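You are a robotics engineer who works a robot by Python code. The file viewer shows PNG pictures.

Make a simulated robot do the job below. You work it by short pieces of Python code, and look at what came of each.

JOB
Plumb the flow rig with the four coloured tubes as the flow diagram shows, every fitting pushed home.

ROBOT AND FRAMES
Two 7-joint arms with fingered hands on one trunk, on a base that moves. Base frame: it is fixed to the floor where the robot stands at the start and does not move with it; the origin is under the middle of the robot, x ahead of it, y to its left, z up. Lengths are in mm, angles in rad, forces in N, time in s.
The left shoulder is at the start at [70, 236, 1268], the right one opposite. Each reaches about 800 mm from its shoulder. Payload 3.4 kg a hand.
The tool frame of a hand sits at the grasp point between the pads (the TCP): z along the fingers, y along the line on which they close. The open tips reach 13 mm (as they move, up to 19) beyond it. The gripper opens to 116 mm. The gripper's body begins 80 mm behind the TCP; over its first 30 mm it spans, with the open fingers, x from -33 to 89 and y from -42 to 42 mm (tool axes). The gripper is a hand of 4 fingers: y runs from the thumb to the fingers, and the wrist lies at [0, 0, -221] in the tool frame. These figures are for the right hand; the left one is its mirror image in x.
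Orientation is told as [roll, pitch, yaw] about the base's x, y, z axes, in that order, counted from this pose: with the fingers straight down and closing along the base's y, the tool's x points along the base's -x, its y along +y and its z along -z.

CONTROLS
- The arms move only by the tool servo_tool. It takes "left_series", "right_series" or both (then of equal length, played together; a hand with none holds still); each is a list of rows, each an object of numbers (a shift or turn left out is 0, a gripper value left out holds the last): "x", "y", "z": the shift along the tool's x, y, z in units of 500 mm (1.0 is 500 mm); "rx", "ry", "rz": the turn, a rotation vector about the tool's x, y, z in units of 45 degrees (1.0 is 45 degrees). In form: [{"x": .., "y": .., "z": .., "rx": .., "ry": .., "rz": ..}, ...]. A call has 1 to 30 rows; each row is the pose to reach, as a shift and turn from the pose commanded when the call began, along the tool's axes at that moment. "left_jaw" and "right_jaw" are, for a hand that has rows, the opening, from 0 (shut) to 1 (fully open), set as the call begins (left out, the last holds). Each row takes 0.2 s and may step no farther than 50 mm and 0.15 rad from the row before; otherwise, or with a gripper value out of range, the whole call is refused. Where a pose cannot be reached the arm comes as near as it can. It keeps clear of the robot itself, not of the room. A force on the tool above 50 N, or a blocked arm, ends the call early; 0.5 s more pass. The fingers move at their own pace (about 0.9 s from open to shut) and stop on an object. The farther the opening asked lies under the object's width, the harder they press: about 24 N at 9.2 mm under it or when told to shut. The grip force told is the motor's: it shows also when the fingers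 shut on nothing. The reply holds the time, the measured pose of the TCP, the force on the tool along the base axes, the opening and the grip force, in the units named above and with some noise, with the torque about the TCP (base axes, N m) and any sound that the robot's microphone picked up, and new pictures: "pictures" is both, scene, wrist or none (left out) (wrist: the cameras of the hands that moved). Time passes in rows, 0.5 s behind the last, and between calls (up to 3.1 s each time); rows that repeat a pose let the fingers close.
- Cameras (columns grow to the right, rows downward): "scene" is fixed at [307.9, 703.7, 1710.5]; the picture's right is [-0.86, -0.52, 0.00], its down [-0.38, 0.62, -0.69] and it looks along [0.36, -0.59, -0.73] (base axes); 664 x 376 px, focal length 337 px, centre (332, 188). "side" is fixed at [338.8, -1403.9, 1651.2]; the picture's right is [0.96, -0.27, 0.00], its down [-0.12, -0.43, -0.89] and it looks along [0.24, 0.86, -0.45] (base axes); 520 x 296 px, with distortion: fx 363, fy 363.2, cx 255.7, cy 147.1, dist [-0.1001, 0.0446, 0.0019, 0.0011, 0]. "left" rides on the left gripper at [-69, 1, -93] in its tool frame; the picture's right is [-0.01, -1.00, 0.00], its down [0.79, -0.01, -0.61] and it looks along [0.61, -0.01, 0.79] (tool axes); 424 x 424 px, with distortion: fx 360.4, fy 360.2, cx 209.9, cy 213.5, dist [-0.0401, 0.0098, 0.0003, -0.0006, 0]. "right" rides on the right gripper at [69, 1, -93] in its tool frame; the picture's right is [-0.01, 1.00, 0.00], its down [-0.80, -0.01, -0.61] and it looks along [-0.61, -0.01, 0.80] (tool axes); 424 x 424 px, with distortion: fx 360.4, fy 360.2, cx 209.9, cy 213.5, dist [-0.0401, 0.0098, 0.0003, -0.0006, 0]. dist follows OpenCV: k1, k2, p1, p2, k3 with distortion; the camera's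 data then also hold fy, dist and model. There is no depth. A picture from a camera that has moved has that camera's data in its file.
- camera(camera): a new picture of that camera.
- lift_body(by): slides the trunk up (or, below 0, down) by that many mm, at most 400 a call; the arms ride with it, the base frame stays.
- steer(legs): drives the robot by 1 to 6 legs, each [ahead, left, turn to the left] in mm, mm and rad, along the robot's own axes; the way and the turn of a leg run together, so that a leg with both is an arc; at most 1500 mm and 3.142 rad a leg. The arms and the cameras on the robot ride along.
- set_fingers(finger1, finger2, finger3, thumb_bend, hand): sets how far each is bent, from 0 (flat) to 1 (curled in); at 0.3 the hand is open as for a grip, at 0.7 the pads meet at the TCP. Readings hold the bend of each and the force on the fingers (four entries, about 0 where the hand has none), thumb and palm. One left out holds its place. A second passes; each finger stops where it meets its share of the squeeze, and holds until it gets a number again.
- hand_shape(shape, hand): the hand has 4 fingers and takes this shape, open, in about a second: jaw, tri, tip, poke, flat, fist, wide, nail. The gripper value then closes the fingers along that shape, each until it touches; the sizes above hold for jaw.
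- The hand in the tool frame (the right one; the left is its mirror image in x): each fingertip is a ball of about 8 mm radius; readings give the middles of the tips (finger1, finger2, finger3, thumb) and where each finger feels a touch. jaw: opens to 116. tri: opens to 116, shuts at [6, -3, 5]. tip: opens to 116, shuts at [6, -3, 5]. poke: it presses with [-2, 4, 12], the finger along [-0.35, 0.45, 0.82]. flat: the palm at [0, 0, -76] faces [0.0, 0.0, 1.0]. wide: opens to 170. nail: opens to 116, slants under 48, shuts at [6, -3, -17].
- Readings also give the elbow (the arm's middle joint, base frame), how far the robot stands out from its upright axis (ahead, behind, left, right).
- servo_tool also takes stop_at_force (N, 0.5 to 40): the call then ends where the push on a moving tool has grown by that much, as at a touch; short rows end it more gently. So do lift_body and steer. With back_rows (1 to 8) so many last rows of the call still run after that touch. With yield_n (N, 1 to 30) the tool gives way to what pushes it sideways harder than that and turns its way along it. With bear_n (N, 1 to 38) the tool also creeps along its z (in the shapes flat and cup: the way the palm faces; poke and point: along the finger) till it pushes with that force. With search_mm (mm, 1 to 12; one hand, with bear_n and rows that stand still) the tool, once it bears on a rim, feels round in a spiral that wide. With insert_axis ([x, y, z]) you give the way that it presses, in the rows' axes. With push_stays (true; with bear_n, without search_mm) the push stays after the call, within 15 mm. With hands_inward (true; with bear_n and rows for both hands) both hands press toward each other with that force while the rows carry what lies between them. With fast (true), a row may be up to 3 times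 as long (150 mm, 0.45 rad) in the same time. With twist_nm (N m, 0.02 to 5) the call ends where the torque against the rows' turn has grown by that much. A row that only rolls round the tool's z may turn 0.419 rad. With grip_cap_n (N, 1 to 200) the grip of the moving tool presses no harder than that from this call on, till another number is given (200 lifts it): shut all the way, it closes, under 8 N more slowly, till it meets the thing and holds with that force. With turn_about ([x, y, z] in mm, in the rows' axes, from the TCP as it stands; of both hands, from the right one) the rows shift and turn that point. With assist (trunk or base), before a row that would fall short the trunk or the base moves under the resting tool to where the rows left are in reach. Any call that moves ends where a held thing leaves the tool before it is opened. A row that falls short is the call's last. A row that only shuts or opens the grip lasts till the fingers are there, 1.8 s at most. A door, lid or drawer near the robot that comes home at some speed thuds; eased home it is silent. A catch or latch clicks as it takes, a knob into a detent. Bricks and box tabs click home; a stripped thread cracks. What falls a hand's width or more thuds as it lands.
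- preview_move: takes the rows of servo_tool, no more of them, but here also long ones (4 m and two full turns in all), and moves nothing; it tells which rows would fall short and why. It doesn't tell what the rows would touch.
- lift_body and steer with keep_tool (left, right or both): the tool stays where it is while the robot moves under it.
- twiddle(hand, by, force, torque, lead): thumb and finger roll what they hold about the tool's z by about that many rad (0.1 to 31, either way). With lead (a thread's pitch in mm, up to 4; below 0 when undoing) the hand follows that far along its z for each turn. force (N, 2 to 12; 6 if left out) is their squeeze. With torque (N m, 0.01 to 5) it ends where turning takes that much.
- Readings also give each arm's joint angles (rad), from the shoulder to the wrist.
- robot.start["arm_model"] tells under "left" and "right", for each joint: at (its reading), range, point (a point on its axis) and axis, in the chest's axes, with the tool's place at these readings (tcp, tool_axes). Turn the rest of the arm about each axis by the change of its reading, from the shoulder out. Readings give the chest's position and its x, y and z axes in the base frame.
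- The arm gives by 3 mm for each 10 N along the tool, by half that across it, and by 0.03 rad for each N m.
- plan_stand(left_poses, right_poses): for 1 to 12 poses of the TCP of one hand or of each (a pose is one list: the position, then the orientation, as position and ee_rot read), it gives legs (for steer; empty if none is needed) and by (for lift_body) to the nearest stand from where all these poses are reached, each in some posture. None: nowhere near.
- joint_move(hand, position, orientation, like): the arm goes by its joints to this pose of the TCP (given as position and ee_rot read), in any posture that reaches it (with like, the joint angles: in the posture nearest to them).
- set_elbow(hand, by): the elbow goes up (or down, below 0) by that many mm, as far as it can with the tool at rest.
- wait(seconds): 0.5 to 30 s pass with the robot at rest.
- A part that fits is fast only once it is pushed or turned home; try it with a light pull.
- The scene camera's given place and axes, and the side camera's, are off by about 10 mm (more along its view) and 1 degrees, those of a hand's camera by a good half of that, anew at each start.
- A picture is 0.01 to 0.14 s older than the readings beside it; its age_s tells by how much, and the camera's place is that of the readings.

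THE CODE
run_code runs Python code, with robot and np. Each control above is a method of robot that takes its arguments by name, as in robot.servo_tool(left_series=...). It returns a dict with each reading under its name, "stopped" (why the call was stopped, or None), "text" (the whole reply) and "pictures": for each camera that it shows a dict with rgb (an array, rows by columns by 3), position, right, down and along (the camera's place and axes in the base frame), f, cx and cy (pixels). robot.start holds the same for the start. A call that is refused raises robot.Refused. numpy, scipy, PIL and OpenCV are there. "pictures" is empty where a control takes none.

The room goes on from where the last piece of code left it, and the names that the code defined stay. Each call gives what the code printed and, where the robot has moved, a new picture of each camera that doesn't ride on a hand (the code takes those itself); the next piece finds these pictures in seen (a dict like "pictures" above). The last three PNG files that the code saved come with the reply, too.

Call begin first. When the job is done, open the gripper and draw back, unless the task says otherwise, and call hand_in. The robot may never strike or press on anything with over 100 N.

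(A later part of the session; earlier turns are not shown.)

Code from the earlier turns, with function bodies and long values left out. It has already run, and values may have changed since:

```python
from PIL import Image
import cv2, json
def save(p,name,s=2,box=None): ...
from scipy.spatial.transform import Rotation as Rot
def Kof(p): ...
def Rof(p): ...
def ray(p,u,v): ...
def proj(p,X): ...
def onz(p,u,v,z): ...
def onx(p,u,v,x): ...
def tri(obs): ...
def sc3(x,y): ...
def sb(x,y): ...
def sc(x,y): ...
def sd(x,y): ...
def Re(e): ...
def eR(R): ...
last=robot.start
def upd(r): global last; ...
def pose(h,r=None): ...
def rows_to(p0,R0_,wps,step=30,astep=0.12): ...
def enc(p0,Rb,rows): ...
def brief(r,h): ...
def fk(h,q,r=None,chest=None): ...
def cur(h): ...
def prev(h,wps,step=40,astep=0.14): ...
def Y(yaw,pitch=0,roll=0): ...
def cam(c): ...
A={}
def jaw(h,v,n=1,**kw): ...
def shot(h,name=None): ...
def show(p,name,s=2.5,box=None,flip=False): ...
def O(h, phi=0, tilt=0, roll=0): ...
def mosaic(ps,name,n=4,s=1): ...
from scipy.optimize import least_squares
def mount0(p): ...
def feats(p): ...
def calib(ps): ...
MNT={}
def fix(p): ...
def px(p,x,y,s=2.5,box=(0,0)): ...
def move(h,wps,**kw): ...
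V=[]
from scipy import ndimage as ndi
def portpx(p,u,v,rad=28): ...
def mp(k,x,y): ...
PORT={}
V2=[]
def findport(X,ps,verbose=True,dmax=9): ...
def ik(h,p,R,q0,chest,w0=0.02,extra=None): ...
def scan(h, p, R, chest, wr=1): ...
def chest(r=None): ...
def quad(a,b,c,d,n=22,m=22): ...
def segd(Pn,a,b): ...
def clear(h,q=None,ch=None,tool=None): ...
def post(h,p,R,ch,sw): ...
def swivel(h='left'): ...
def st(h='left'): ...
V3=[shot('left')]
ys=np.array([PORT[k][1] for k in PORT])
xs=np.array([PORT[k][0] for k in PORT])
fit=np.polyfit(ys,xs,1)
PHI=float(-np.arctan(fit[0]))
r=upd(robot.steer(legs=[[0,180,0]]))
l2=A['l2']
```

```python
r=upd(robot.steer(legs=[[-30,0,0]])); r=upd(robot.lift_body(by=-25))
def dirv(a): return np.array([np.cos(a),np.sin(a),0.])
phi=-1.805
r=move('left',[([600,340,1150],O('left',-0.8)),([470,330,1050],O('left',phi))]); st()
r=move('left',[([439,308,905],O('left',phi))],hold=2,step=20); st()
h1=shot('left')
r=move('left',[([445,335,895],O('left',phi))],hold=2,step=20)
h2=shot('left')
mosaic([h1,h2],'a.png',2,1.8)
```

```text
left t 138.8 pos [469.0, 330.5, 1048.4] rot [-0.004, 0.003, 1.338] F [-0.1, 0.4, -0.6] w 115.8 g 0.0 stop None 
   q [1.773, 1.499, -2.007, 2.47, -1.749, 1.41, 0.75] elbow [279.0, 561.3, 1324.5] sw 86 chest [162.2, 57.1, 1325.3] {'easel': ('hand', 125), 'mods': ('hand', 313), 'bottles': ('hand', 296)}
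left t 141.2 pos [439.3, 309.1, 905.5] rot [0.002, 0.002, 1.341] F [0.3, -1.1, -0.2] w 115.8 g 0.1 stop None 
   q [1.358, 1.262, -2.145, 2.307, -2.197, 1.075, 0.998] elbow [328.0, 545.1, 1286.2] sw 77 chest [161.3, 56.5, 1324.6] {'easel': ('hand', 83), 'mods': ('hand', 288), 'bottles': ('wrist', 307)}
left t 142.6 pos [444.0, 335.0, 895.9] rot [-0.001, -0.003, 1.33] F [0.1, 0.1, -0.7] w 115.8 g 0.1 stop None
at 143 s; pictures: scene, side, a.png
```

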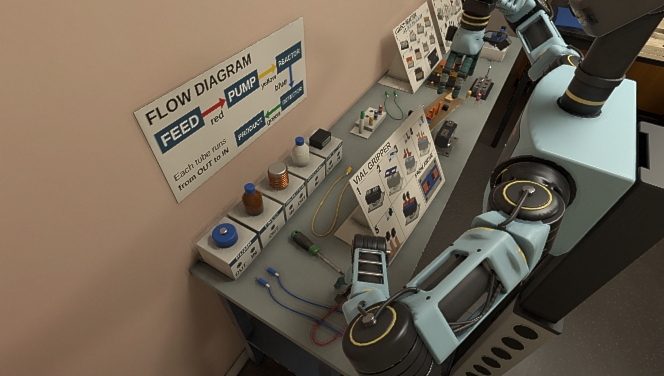

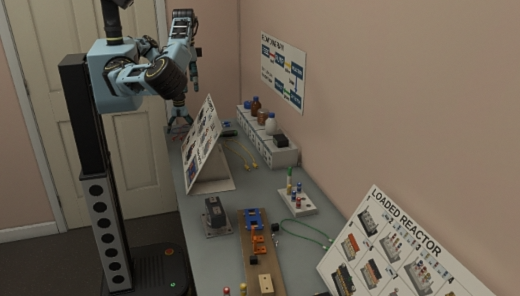

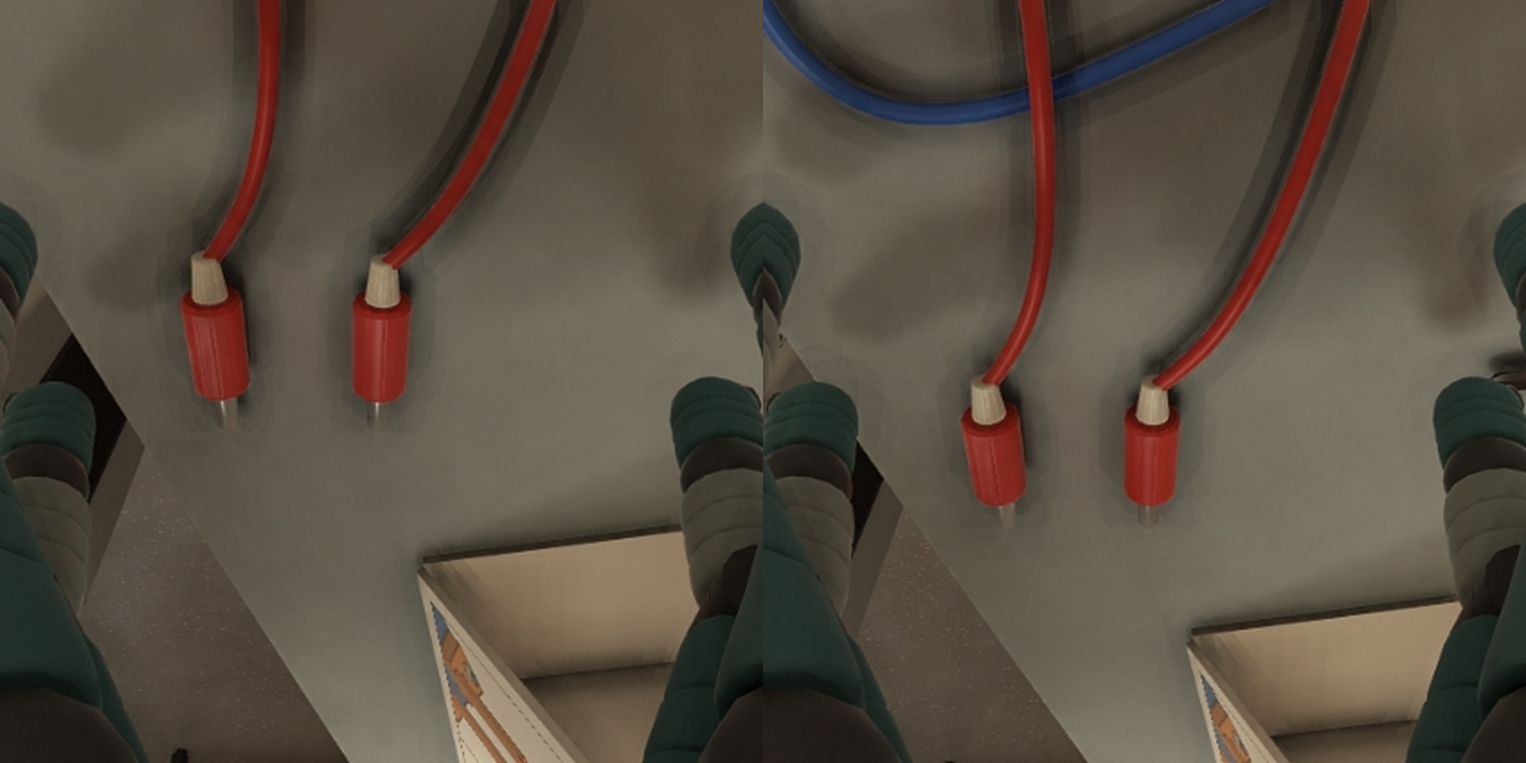

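```python
def colscore(rgb,col):
    a=np.asarray(rgb).astype(np.float32); R,G,B=a[...,0],a[...,1],a[...,2]
    if col=='red': return R-(G+B)/2*1.25
    if col=='blue': return B-R*0.9
    if col=='yellow': return (R+G)/2-B*1.35
    if col=='green': return G-(R+B)/2*1.1
BR,BL=7.0,26.0
def basis(d):
    d=d/np.linalg.norm(d); a=np.cross([0,0,1.],d) if abs(d[2])<.9 else np.cross([0,1.,0],d); a/=np.linalg.norm(a); return d,a,np.cross(d,a)
def ring(c,d,s,r,n=40):
    d,a,b=basis(d); t=np.linspace(0,2*np.pi,n,endpoint=False)
    return c+d*s+r*(np.cos(t)[:,None]*a+np.sin(t)[:,None]*b)
def bodypts(c,d,r=None,L=None):
    r=r or BR;L=L or BL; ch=0.8
    return np.vstack([ring(c,d,L/2-ch,r),ring(c,d,L/2,r-ch),ring(c,d,-L/2+ch,r),ring(c,d,-L/2,r-ch)])
from scipy.spatial import ConvexHull
def sdist(uv,pts):
    E=ConvexHull(uv).equations; return (pts@E[:,:2].T+E[:,2]).max(1)
def contour(f,col,c,d,s=4):
    sc_=cv2.resize(colscore(f['rgb'],col),None,fx=s,fy=s,interpolation=cv2.INTER_CUBIC)
    u,v=proj(f,c)[0]; U,Vv=int((u+.5)*s),int((v+.5)*s)
    W=sc_[max(0,Vv-14*s):Vv+14*s,max(0,U-14*s):U+14*s]; hi=np.percentile(W,75); lo=np.median(sc_)
    m=(sc_>lo+(hi-lo)*0.42).astype(np.uint8)
    m=cv2.morphologyEx(m,cv2.MORPH_OPEN,np.ones((5,5),np.uint8))
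    lab,n=ndi.label(m); Wl=lab[max(0,Vv-14*s):Vv+14*s,max(0,U-14*s):U+14*s]; l=np.bincount(Wl[Wl>0]).argmax()
    cs,_=cv2.findContours((lab==l).astype(np.uint8),cv2.RETR_EXTERNAL,cv2.CHAIN_APPROX_NONE)
    pts=(max(cs,key=len)[::3,0,:]+.5)/s-.5
    return pts
def overlay(f,c,d,name=None,s=5,half=75,extra=None,pts=None):
    u,v=proj(f,c)[0]; x0=int(np.clip(u-half,0,424-2*half));y0=int(np.clip(v-half,0,424-2*half))
    im=cv2.resize(np.ascontiguousarray(np.asarray(f['rgb'])[y0:y0+2*half,x0:x0+2*half]),None,fx=s,fy=s,interpolation=cv2.INTER_CUBIC)
    im=np.clip(im*1.35,0,255).astype(np.uint8)
    T=lambda uv:np.round(((uv-[x0,y0]+.5)*s-.5)).astype(np.int32)
    for Q in (bodypts(c,d),np.vstack([ring(c,d,BL/2,2.1),ring(c,d,BL/2+12.5,2.1),ring(c,d,BL/2+14,1)]),np.vstack([ring(c,d,-BL/2,4),ring(c,d,-BL/2-10,3)])):
        uv=proj(f,Q); cv2.polylines(im,[T(uv[ConvexHull(uv).vertices])],True,(0,255,255),1,cv2.LINE_AA)
    if extra is not None:
        for q in T(proj(f,extra)): cv2.drawMarker(im,tuple(int(z) for z in q),(255,0,255),cv2.MARKER_CROSS,10,1)
    if name: Image.fromarray(im).save(name)
    return im
def fitlying(ps,col,c,phi,free=False,z=None):
    fs=[fix(p) for p in ps]; c=np.array(c,float); cs=[contour(f,col,c,dirv(phi)) for f in fs]
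    def un(x):
        return np.array([x[0],x[1],x[3] if (free or z is None) else z]),dirv(x[2]),(x[4] if free else BR),(x[5] if free else BL)
    def res(x):
        cc,d,r,L=un(x); return np.concatenate([sdist(proj(f,bodypts(cc,d,r,L)),k) for f,k in zip(fs,cs)])
    x=np.array([c[0],c[1],phi,c[2],BR,BL])
    for fs_ in (2,0.5): s=least_squares(res,x,loss='cauchy',f_scale=fs_,x_scale=[1,1,.05,1,1,1],diff_step=1e-5); x=s.x
    cc,d,r,L=un(x); print('fit',cc,'phi %.3f r %.2f L %.2f med %.2f'%(x[2],r,L,np.median(abs(s.fun))))
    return cc,float(x[2]),r,L
c,ph,r_,L_=fitlying([h1,h2,A['l2']],'red',[434,287,866],-1.8,free=True)
c2,ph2,r2,L2=fitlying([h1,h2,A['l2']],'red',[395.6,297,866],-1.8,free=True)
BR,BL=(r_+r2)/2,(L_+L2)/2
Image.fromarray(np.hstack([overlay(fix(p),c,dirv(ph),s=3) for p in (h1,h2,A['l2'])])).save('a.png')
```

```text
fit [434.4 284.  865.3] phi -1.823 r 6.79 L 26.13 med 0.32
fit [395.5 294.5 865.9] phi -1.829 r 6.90 L 25.85 med 0.35
at 143 s; pictures: a.png
```

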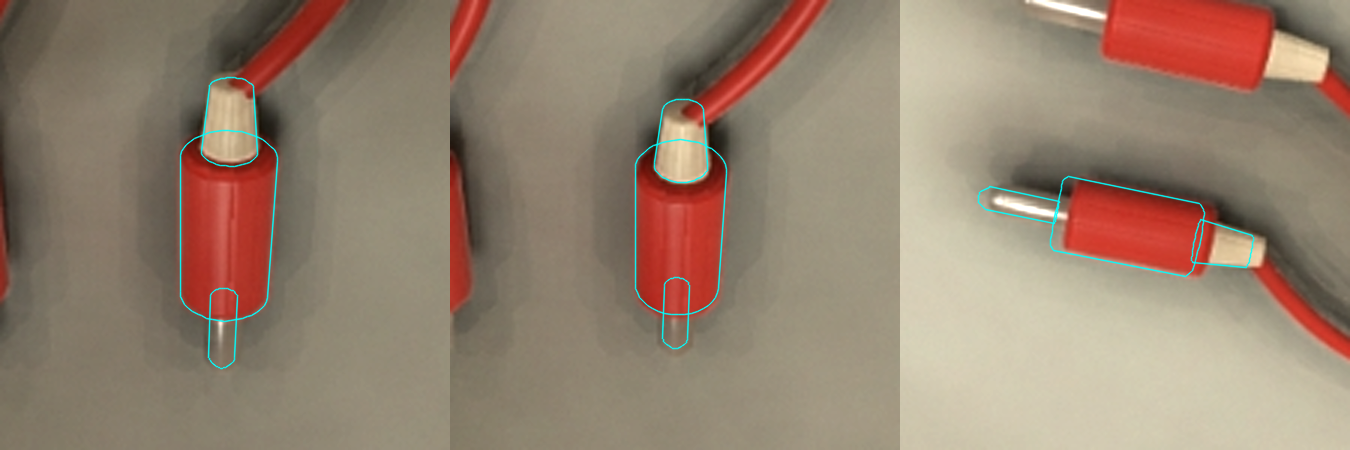

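```python
BR,BL=7.0,26.0
c,ph,_,_=fitlying([h1,h2],'red',c,ph,z=866)
def tcp_for(c,phi,z,back=3.0): 
    q=np.array(c,float)-dirv(phi)*(19+back); q[2]=z; return q
r=move('left',[(tcp_for(c,ph,890),O('left',ph))],jaw=28/116,hold=4,step=15)
h3=shot('left'); print(last['left_fingertips'],last['left_bend'])
def tipsov(p,name,s=2.5,tips=None):
    f=fix(p); im=cv2.resize(np.clip(np.asarray(p['rgb'])*1.4,0,255).astype(np.uint8),None,fx=s,fy=s,interpolation=cv2.INTER_CUBIC)
    for t in (p['tips'] if tips is None else tips):
        X=p['tp']+p['tR']@t; v=X-f['position']; D=np.linalg.norm(v)
        uv=proj(f,ring(X-v/D*64/D,v,0,8*np.sqrt(1-64/D**2))); cv2.polylines(im,[np.round((uv+.5)*s-.5).astype(np.int32)],True,(255,255,0),1,cv2.LINE_AA)
    Image.fromarray(im).save(name)
tipsov(h3,'a.png')
fitlying([h3],'red',c,ph,z=866)
```

```text
fit [434.5 284.1 866. ] phi -1.817 r 7.00 L 26.00 med 0.57
left t 145.1 pos [441.6, 303.0, 888.9] rot [0.005, 0.003, 1.334] F [-0.3, -0.2, 0.4] w 27.0 g 0.1 stop None 
[[-18.9, 21.4, 5.1], [18.5, 22.3, 5.2], [19.1, -22.0, 5.3], [-18.6, -21.6, 5.1]] [0.61, 0.6, 0.6, 0.61]
fit [435.7 283.8 866. ] phi -1.809 r 7.00 L 26.00 med 0.48
at 146 s; pictures: scene, side, a.png
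```

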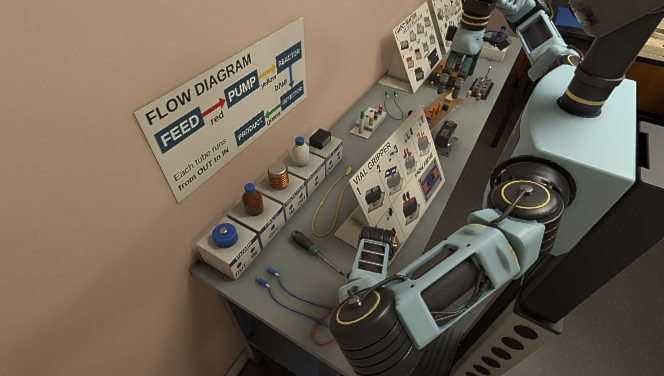

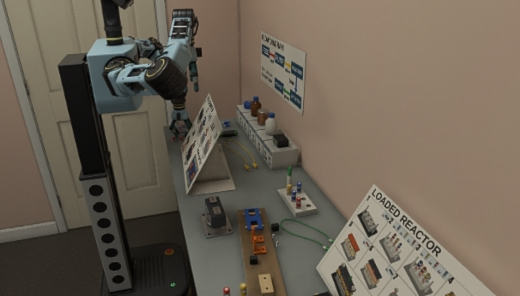

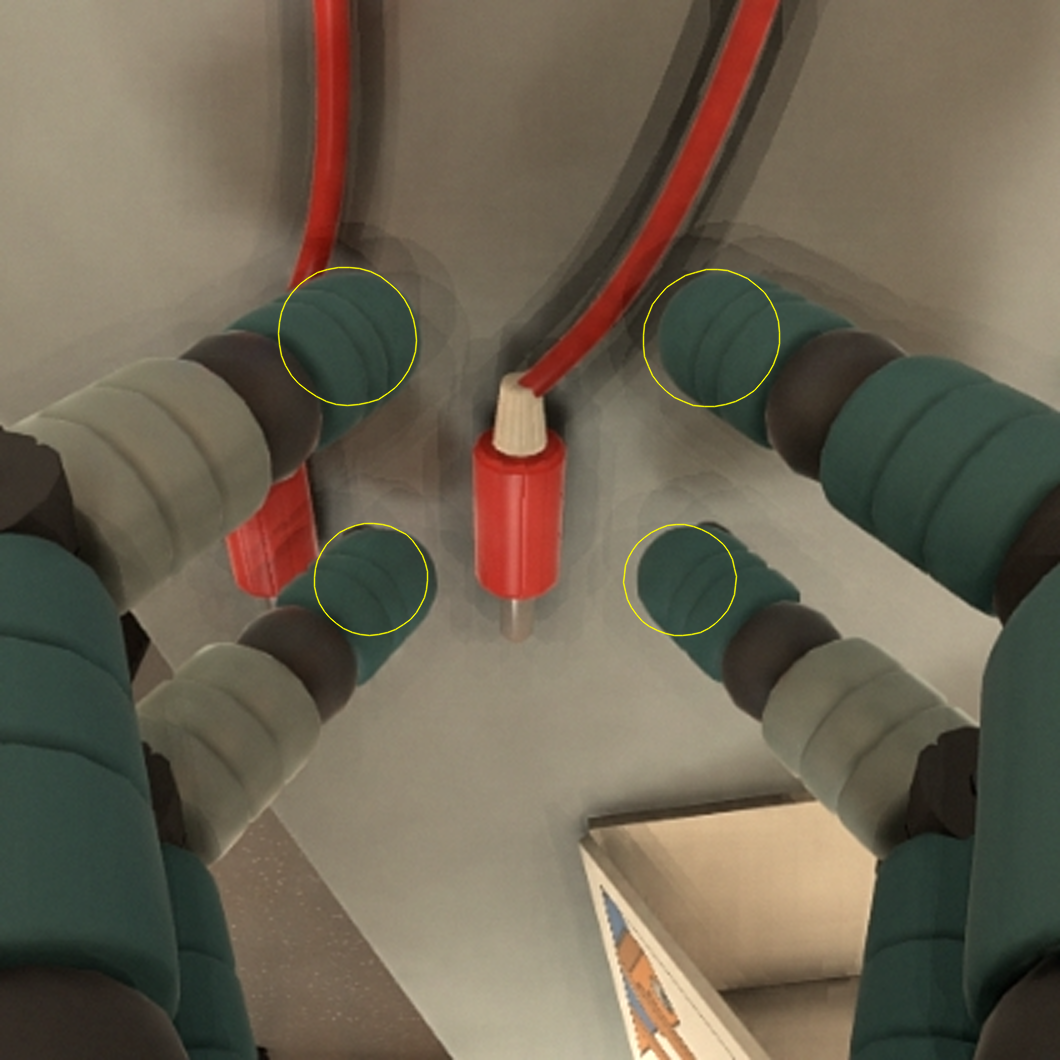

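```python
MNT['left']=(MNT['left'][0]+np.array([0,1.4,0]),MNT['left'][1])
for k in PORT: PORT[k][1]-=1.4
c,ph,_,_=fitlying([h3],'red',c,ph,z=866)
def nudge(h,p,R,tol=0.6,n=3,**kw):
    for i in range(n):
        r=move(h,[(p,R)],hold=1,quiet=True,step=10,**kw)
        pp,RR=pose(h); e=pp-p; a=Rot.from_matrix(RR@R.T).as_rotvec()
        print('   nudge err',e,(a*1000).round(0),'F',r[h+'_contact_force'],r['stopped'] or '')
        if r['stopped'] or (np.abs(e).max()<tol and np.abs(a).max()<0.006): break
    return r
nudge('left',tcp_for(c,ph,880),O('left',ph))
h4=shot('left'); c,ph,_,_=fitlying([h4],'red',c,ph,z=866)
r=move('left',[(tcp_for(c,ph,866),O('left',ph))],step=1.5,stop_at_force=2.5)
print(r['text'])
h5=shot('left'); tipsov(h5,'a.png'); brief(last,'left')
```

```text
fit [434.4 284.1 866. ] phi -1.809 r 7.00 L 26.00 med 0.48
   nudge err [-1.5  0.9  0.7] [ 4.  0. -8.] F [0.3, 0.6, -0.1] 
   nudge err [-0.2  1.2 -0.1] [-4. -2. -3.] F [-0.4, 0.2, -0.6] 
   nudge err [ 0.7 -0.4  1.3] [ 2.  0. -0.] F [0.3, -0.4, 0.5] 
fit [433.4 285.2 866. ] phi -1.808 r 7.00 L 26.00 med 0.51
left t 149.9 pos [440.5, 304.7, 873.5] rot [0.001, -0.004, 1.332] F [-0.2, 1.4, 1.7] w 26.9 g 0.1 stop stopped in row 7 (left hand): the force on the tool changed by as much as was asked; the commanded pose now lies on the row's line, as far along as the tool got 
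   !! off by 8.0 0.004 [1.264, 1.178, -2.136, 2.218, -2.265, 1.021, 1.044] ["left joints allow a turn about the tool's z of: [4.189, -2.094]"]
time: 149.9
left_position: [440.5, 304.7, 873.5]
left_ee_rot: [0.001, -0.004, 1.332]
left_contact_force: [-0.2, 1.4, 1.7]
left_torque: [0.02, -0.02, 0.05]
left_gripper_width: 26.9
left_grasp_force: 0.1
left_shape: jaw
left_bend: [0.61, 0.6, 0.6, 0.61]
left_finger forces: [0.1, 0.0, 0.3, 0.0, 1.0, 0.0]
left_fingertips: [[-18.9, 21.4, 5.1], [18.5, 22.3, 5.2], [19.1, -22.0, 5.3], [-18.6, -21.6, 5.1]]
left_touch: [-, -, [21.1, -24.5, 14.4], [-16.7, -24.3, 13.9]]
left_joint angles: [1.264, 1.178, -2.136, 2.218, -2.265, 1.021, 1.044]
left_elbow: [346.6, 536.7, 1270.2]
right_position: [457.1, -145.4, 1277.3]
right_ee_rot: [-0.003, 0.003, 0.001]
right_contact_force: [-0.1, -0.3, 0.1]
right_torque: [-0.01, -0.01, -0.04]
right_gripper_width: 115.9
right_grasp_force: 0.0
right_shape: jaw
right_bend: [0.3, 0.3, 0.3, 0.3]
right_finger forces: [0.0, 0.0, 0.0, 0.0, 0.0, 0.0]
right_fingertips: [[19.5, 66.0, 4.6], [-19.3, 65.5, 5.0], [-19.2, -65.7, 4.7], [18.1, -66.3, 5.3]]
right_joint angles: [1.845, 1.093, -1.166, 2.309, 2.131, -1.939, -0.222]
right_elbow: [369.5, -410.5, 1375.1]
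left joints allow a turn about the tool's z of: [4.189, -2.094]
trunk travel left (down, up): [-831.0, 109.0]
robot x, y, heading: [160.1, 57.1, 0.0]
stands out: [344.0, 263.0, 551.0, 533.0]
chest position: [161.4, 56.5, 1324.5]
chest axes: [[1.0, -0.0012, -0.0018], [0.0012, 1.0, -0.0002], [0.0018, 0.0002, 1.0]]
stopped in row 7 (left hand): the force on the tool changed by as much as was asked; the commanded pose now lies on the row's line, as far along as the tool got
left t 150.4 pos [440.3, 304.5, 873.5] rot [0.001, -0.002, 1.332] F [0.4, 0.8, 1.0] w 27.2 g 0.1 stop None
at 150 s; pictures: scene, side, a.png
```

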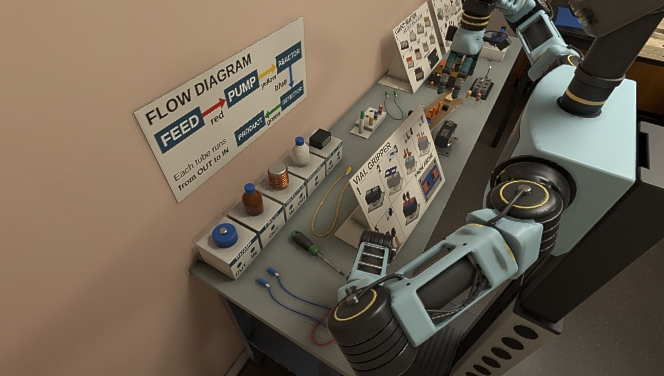

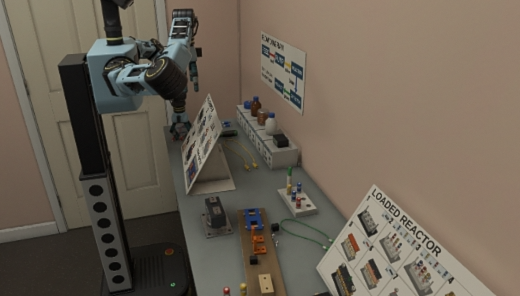

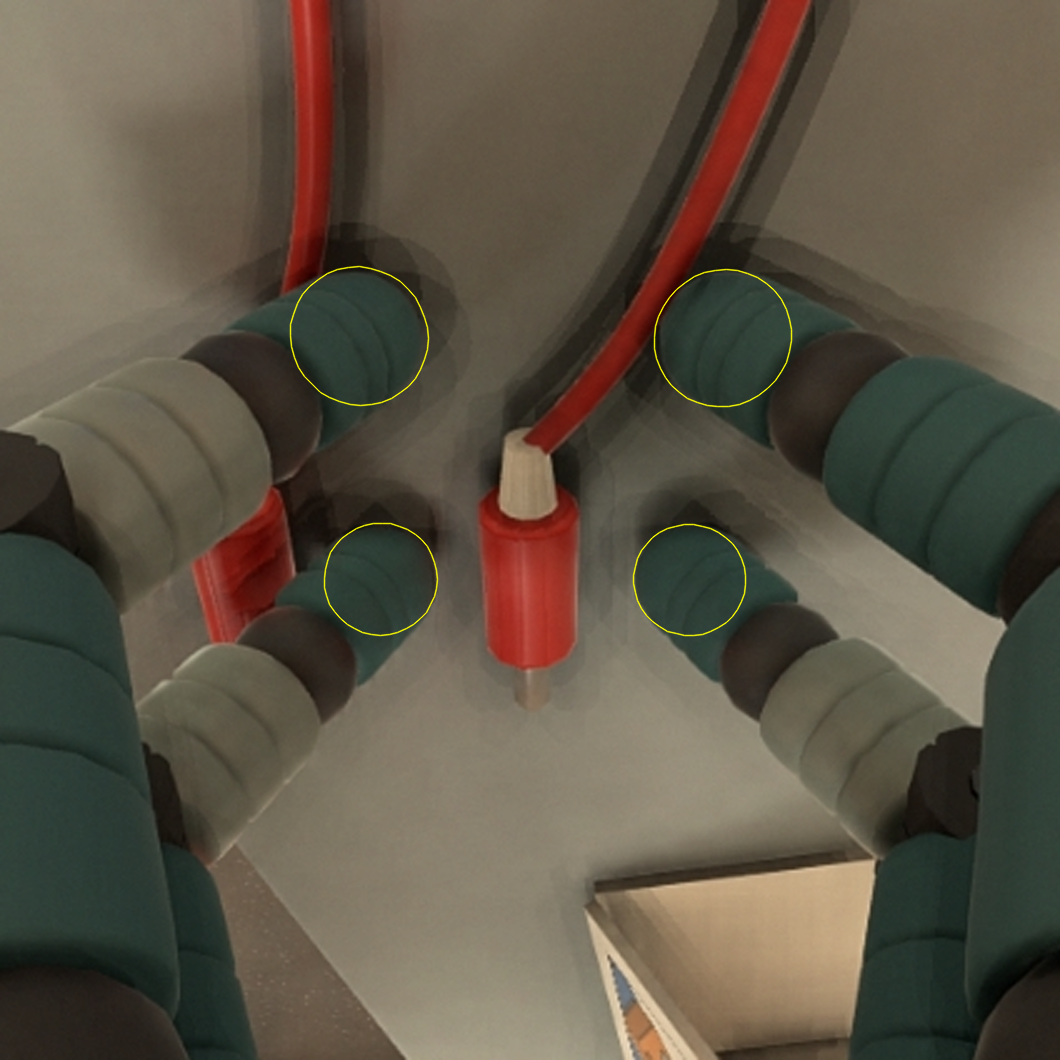

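```python
r=upd(robot.set_fingers(hand='left',finger2=0.78,finger3=0.78))
def fing(r=None):
    r=r or last
    print('   w',r['left_gripper_width'],'g',r['left_grasp_force'],'bend',r['left_bend'],'ff',r['left_finger forces'],'tips',r['left_fingertips'],'touch',r.get('left_touch'),'F',r['left_contact_force'],r.get('left_mean force'))
fing()
h6=shot('left'); fing(); tipsov(h6,'a.png')
```

```text
w 29.2 g 6.3 bend [0.61, 0.68, 0.67, 0.59] ff [0.2, 6.3, 6.4, 0.0, 0.0, 0.1] tips [[-18.9, 21.4, 5.1], [18.7, 11.1, 4.2], [19.3, -12.4, 2.8], [-19.3, -22.5, 4.4]] touch [None, [18.3, 5.8, 5.9], [18.9, -8.1, 4.7], None] F [-0.3, 1.3, 1.1] [-0.17, -0.04, 1.45]
   w 29.0 g 6.5 bend [0.61, 0.68, 0.67, 0.59] ff [0.3, 6.5, 6.3, 0.0, 0.0, 0.0] tips [[-18.9, 21.4, 5.1], [18.7, 11.1, 4.2], [19.3, -12.4, 2.8], [-19.3, -22.5, 4.4]] touch [None, [18.4, 5.9, 5.1], [19.3, -7.7, 4.9], None] F [0.3, 0.2, 1.8] [0.2, 0.22, 1.17]
at 152 s; pictures: scene, side, a.png
```

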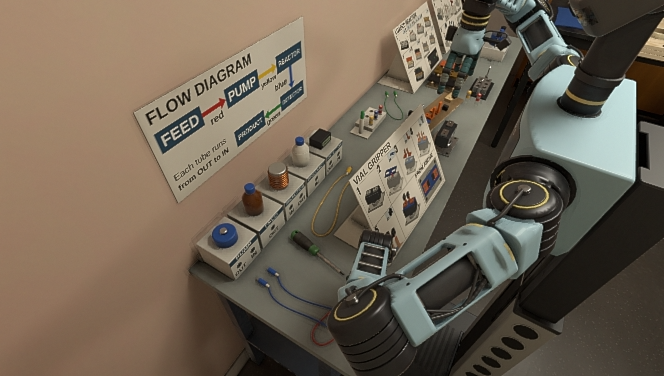

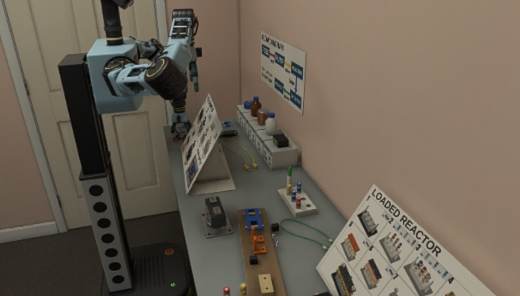

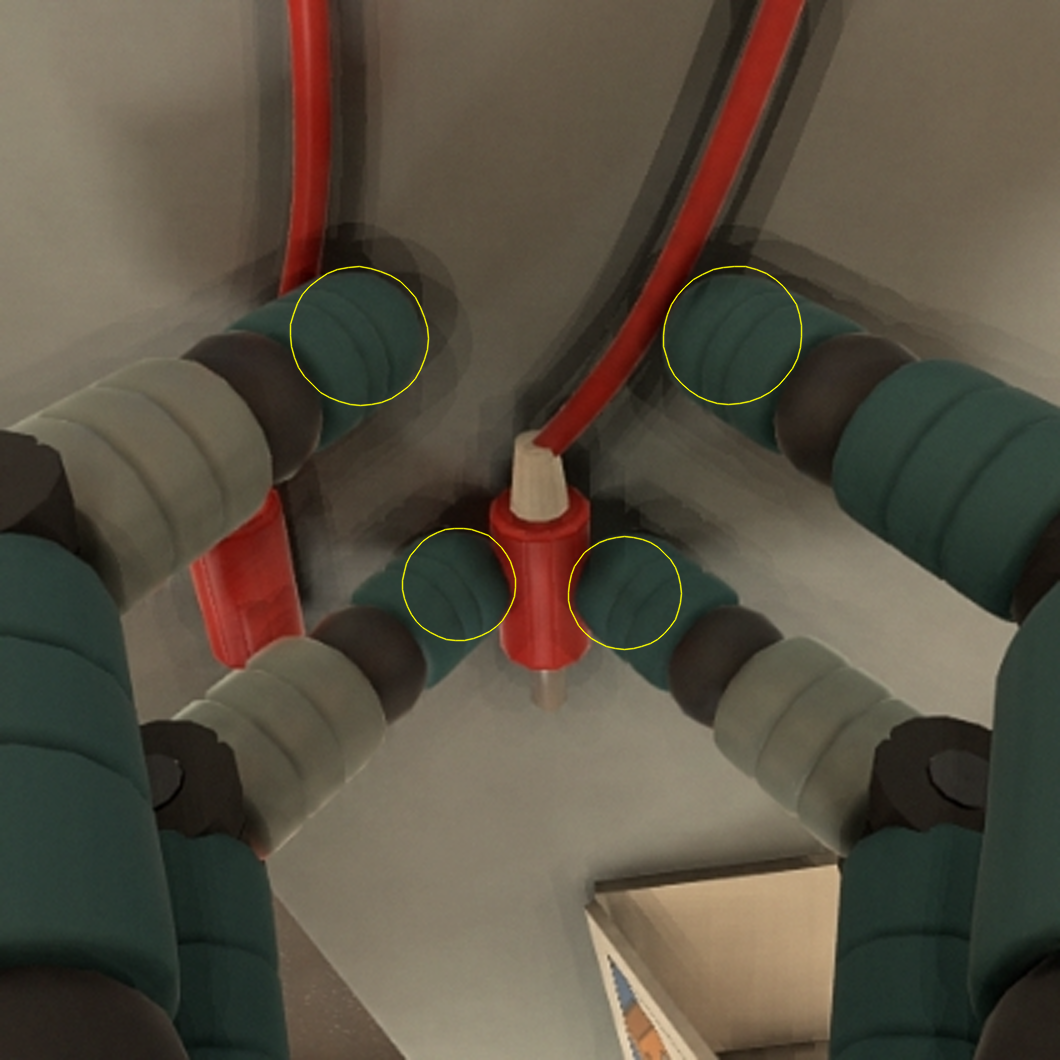

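```python
p,R=pose('left')
r=move('left',[(p+[0,0,25],R)],step=5,hold=2); fing()
h7=shot('left')
def toolview(p):
    f=dict(p); t,Rc=MNT[p['h']]; f['position']=t; f['right'],f['down'],f['along']=Rc[:,0],Rc[:,1],Rc[:,2]; return f
def fitheld(p,col,c0=(21,0,7.2),name=None,zfix=None,verbose=True):
    f=toolview(p); k=contour(f,col,np.array(c0,float),np.array([1.,0,0]))
    # drop outline points hidden by the fingertips or the white tail
    for t in p['tips'][1:3]:
        uv=proj(f,t)[0]; k=k[np.linalg.norm(k-uv,axis=1)>27]
    def un(x): return x[:3],np.array([1,x[3],x[4]])/np.linalg.norm([1,x[3],x[4]])
    def res(x):
        cc,d=un(x); return np.r_[sdist(proj(f,bodypts(cc,d)),k),(x[2]-c0[2])/1.0]
    x=np.r_[c0,0.001,0.001]
    for fs_ in (2,0.5): s=least_squares(res,x,loss='cauchy',f_scale=fs_,x_scale=[1,1,1,.05,.05]); x=s.x
    cc,d=un(x); tip=cc+d*(BL/2+14)
    if verbose: print('held centre',cc,'yaw %.3f pitch(down+) %.3f'%(x[3],x[4]),'tip',tip,'med %.2f'%np.median(abs(s.fun)))
    if name: overlay(f,cc,d,name,s=6,half=70)
    return cc,d
cc,d=fitheld(h7,'red',name='a.png'); fitheld(h6,'red',name='b.png')
```

```text
left t 153.8 pos [438.4, 303.7, 898.7] rot [0.001, -0.004, 1.332] F [-0.1, -0.4, -0.3] w 29.0 g 5.7 stop None 
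   w 29.0 g 5.7 bend [0.61, 0.68, 0.67, 0.59] ff [0.0, 5.9, 5.8, 0.0, 0.1, 0.0] tips [[-18.9, 21.4, 5.1], [18.7, 11.1, 4.2], [19.3, -12.4, 2.8], [-19.3, -22.5, 4.4]] touch [None, [17.9, 4.9, 6.3], [19.0, -8.4, 5.1], None] F [-0.1, -0.4, -0.3] [0.03, 0.27, 0.18]
held centre [21.5 -1.   9. ] yaw -0.056 pitch(down+) -0.001 tip [48.5 -2.5  8.9] med 0.27
held centre [20.2 -0.9  7. ] yaw -0.065 pitch(down+) 0.040 tip [47.1 -2.6  8.1] med 0.34
at 154 s; pictures: scene, side, a.png, b.png
```

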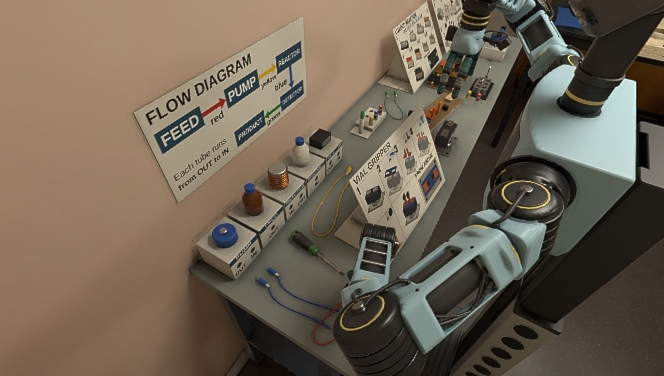

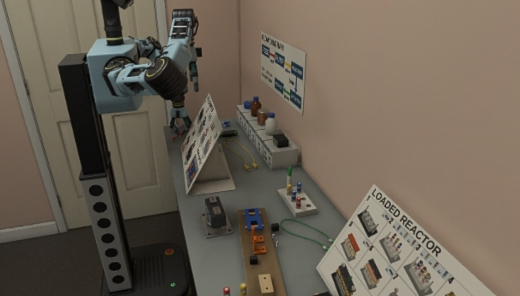

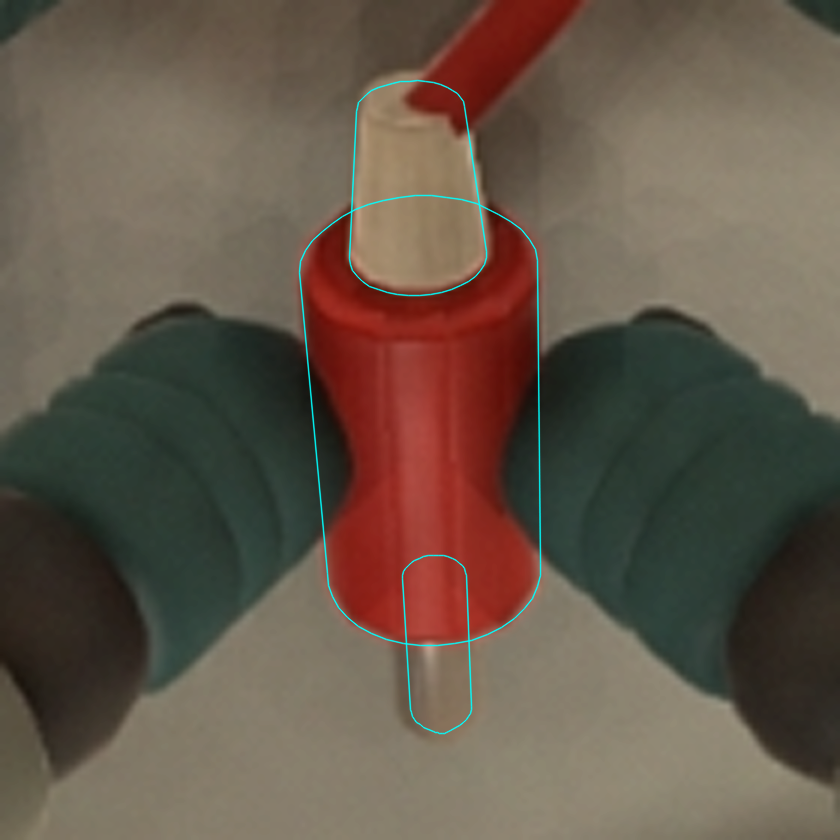

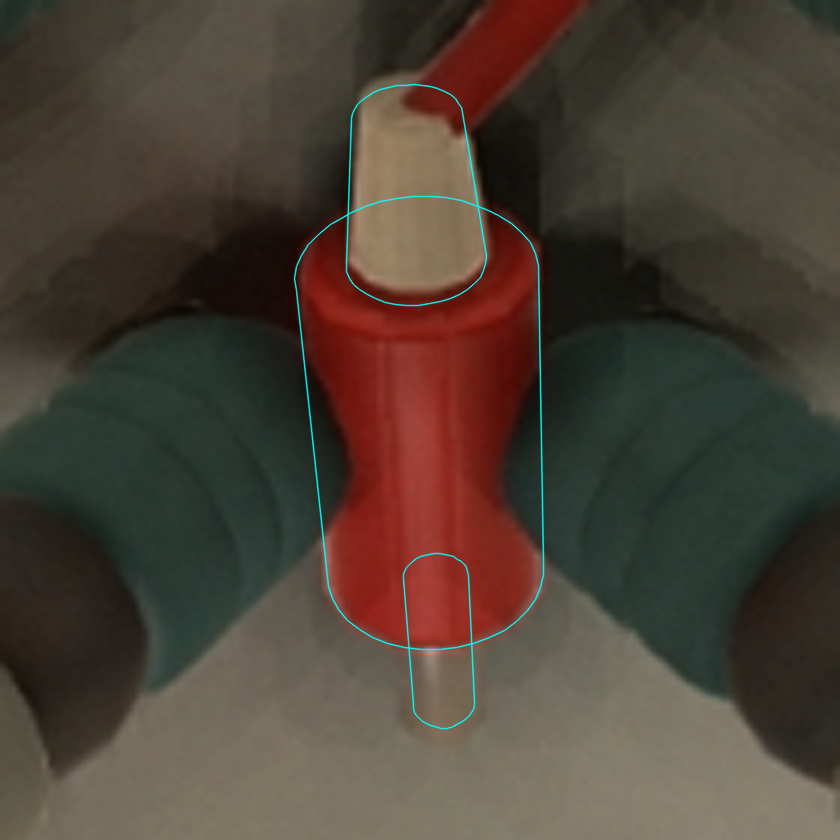

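```python
r=move('left',[([450,295,945],O('left',-1.6)),([520,295,960],O('left',-0.9))],step=10,astep=0.08,hold=1); fing(); st()
s1=cam('scene'); k1=shot('left')
r=move('left',[([600,295,955],O('left',-0.2))],step=10,astep=0.08,hold=1); fing(); st()
s2=cam('scene'); k2=shot('left')
mosaic([k1,k2],'a.png',2,1.5)
save(s2,'b.png',4,(220,200,440,376))
```

```text
left t 157.6 pos [521.4, 297.5, 960.6] rot [0.005, 0.002, 2.246] F [0.0, 0.5, -0.8] w 29.0 g 5.1 stop None 
   w 29.0 g 5.1 bend [0.61, 0.68, 0.67, 0.59] ff [0.0, 5.7, 5.6, 0.1, 0.0, 0.0] tips [[-18.9, 21.4, 5.1], [18.7, 11.1, 4.2], [19.3, -12.4, 2.8], [-19.3, -22.5, 4.4]] touch [None, [17.8, 5.6, 5.9], [19.1, -8.1, 4.9], None] F [0.0, 0.5, -0.8] None
   q [1.41, 1.164, -1.888, 2.164, -1.895, 1.223, 1.744] elbow [360.4, 531.0, 1295.7] sw 82 chest [164.0, 57.2, 1324.7] {'easel': ('hand', 60), 'mods': ('hand', 223), 'bottles': ('hand', 226)}
left t 160.5 pos [600.3, 295.0, 956.6] rot [0.0, 0.007, 2.94] F [0.4, 0.1, -1.1] w 29.0 g 5.3 stop None 
   w 29.0 g 5.3 bend [0.61, 0.68, 0.67, 0.59] ff [0.0, 5.6, 5.4, 0.0, 0.0, 0.0] tips [[-18.9, 21.4, 5.1], [18.7, 11.1, 4.2], [19.3, -12.4, 2.8], [-19.3, -22.5, 4.4]] touch [None, [18.5, 6.2, 5.8], [19.0, -7.4, 4.6], None] F [0.4, 0.1, -1.1] None
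   q [1.414, 0.984, -1.824, 1.857, -1.778, 1.223, 2.292] elbow [401.7, 508.1, 1286.3] sw 82 chest [162.8, 56.2, 1320.5] {'easel': ('hand', 61), 'mods': ('hand', 154), 'bottles': ('hand', 151)}
at 161 s; pictures: scene, side, a.png, b.png
```

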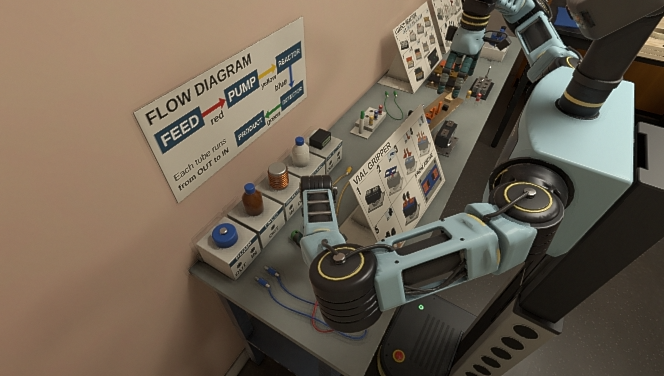

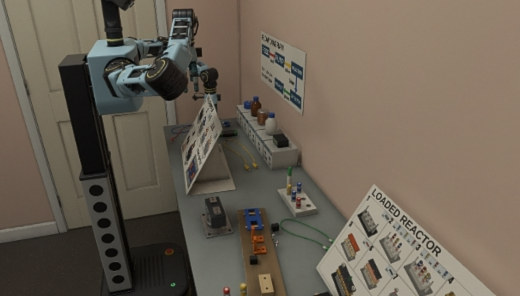

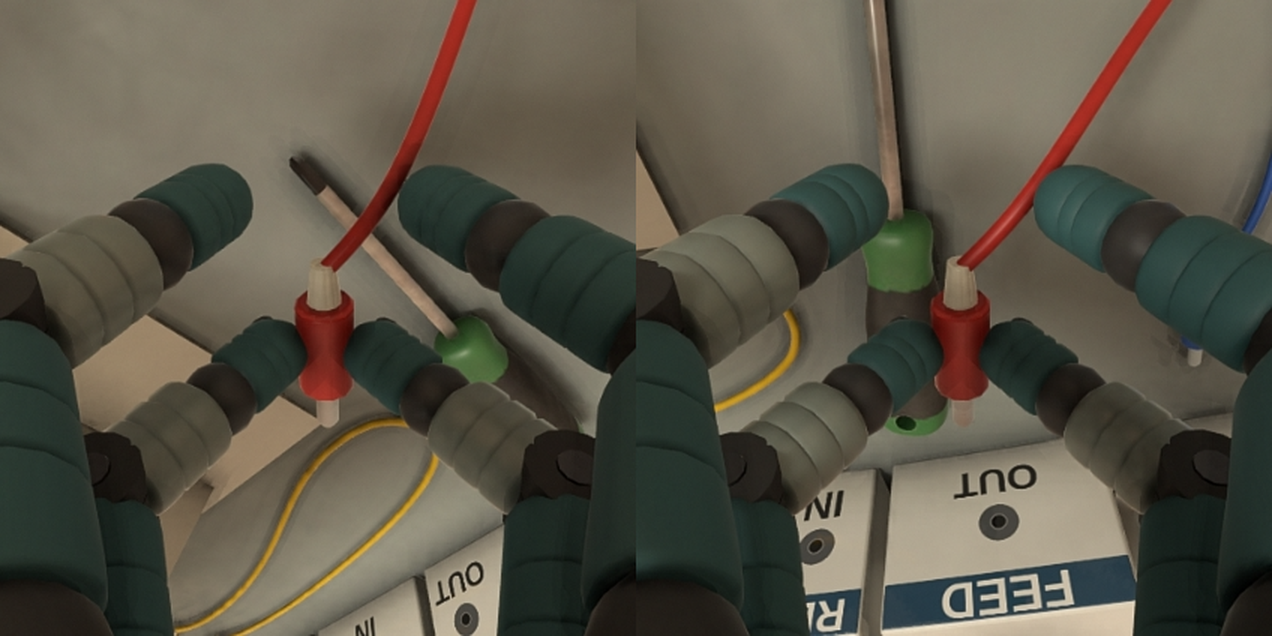

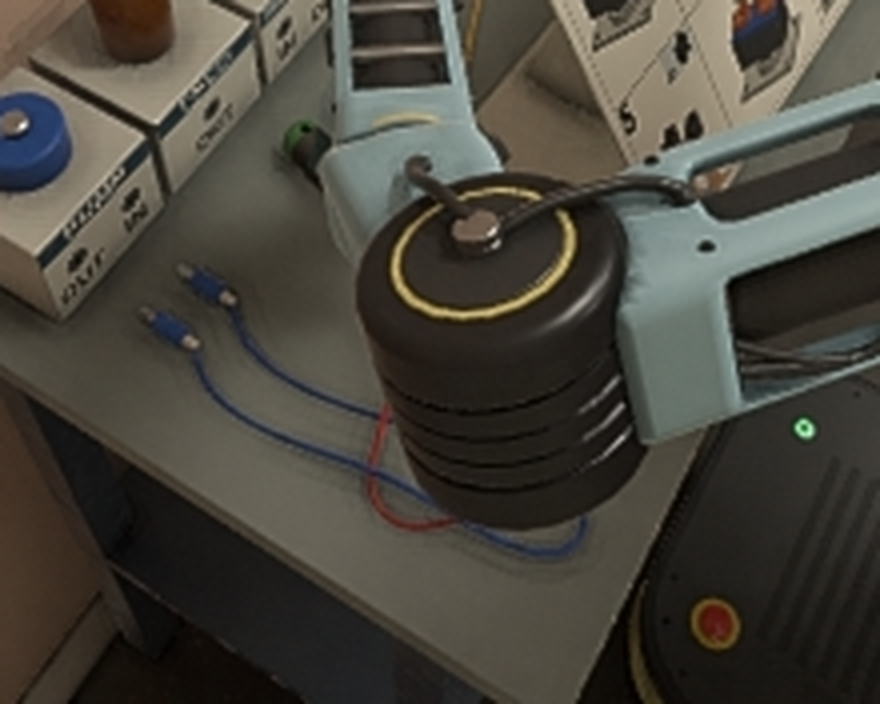

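```python
AX=dirv(PHI)
def prepose(port,tip,d,stand,dy=0,dz=0):
    # hand pose that lays the held fitting's axis on the port's axis with the pin tip 'stand' mm before the face
    yaw=np.arctan2(-d[1],d[0]); pit=np.arcsin(d[2])
    R=O('left',PHI-yaw,pit)
    return np.array(port)-AX*stand+np.array([0,dy,dz])-R@tip,R
d=np.array([1,-0.05,0]);d/=np.linalg.norm(d); tip=np.array([47.3,-2.3,7.2])
W=[]
for stand,dz in ((45,25),(25,0),(10,0)):
    p,R=prepose(PORT['Fout'],tip,d,stand,dz=dz)
    r=move('left',[(p,R)],step=10,hold=2); fing()
    if r['stopped']: break
    W.append(shot('left'))
st()
mosaic(W,'a.png',3,1.2)
X,L=findport(PORT['Fout'],W+[k2])
cc,d2=fitheld(W[-1],'red',name='b.png')
```

```text
left t 163.1 pos [675.8, 282.7, 936.8] rot [-0.006, -0.003, 3.11] F [-0.6, -1.1, 0.4] w 29.0 g 5.7 stop None 
   w 29.0 g 5.7 bend [0.61, 0.68, 0.67, 0.59] ff [0.0, 5.5, 5.4, 0.0, 0.0, 0.1] tips [[-18.9, 21.4, 5.1], [18.7, 11.1, 4.2], [19.3, -12.4, 2.8], [-19.3, -22.5, 4.4]] touch [None, [18.4, 5.1, 5.9], [19.0, -6.8, 5.7], None] F [-0.6, -1.1, 0.4] [0.87, 0.11, -0.46]
left t 164.9 pos [696.6, 282.2, 914.6] rot [0.0, 0.001, 3.11] F [0.2, -0.6, -0.5] w 29.0 g 5.5 stop None 
   w 29.0 g 5.5 bend [0.61, 0.68, 0.68, 0.59] ff [0.0, 5.5, 5.4, 0.1, 0.0, 0.0] tips [[-18.9, 21.4, 5.1], [18.7, 11.1, 4.2], [19.3, -12.4, 2.8], [-19.3, -22.5, 4.4]] touch [None, [19.1, 4.9, 6.9], [19.6, -6.1, 4.8], None] F [0.2, -0.6, -0.5] [0.21, 0.19, -1.05]
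left t 166.4 pos [711.8, 282.9, 913.0] rot [0.005, -0.01, 3.116] F [-0.3, 0.3, 0.9] w 29.0 g 5.2 stop None 
   w 29.0 g 5.2 bend [0.61, 0.68, 0.68, 0.59] ff [0.1, 5.4, 5.5, 0.1, 0.0, 0.1] tips [[-18.9, 21.4, 5.1], [18.7, 11.1, 4.2], [19.3, -12.4, 2.8], [-19.3, -22.5, 4.4]] touch [None, [18.1, 5.4, 6.3], [18.6, -6.9, 5.2], None] F [-0.3, 0.3, 0.9] [0.14, 0.28, 0.22]
   q [1.302, 0.588, -1.742, 1.157, -1.648, 1.19, 2.15] elbow [464.9, 419.4, 1249.9] sw 82 chest [163.2, 55.9, 1320.5] {'easel': ('cam', 101), 'mods': ('hand', 38), 'bottles': ('hand', 37)}
[768.6 283.9 906.3] [0.5, 0.2, 0.5, 0.1]
held centre [21.  -0.9  9. ] yaw -0.034 pitch(down+) -0.015 tip [48.  -1.8  8.6] med 0.26
at 167 s; pictures: scene, side, a.png, b.png
```

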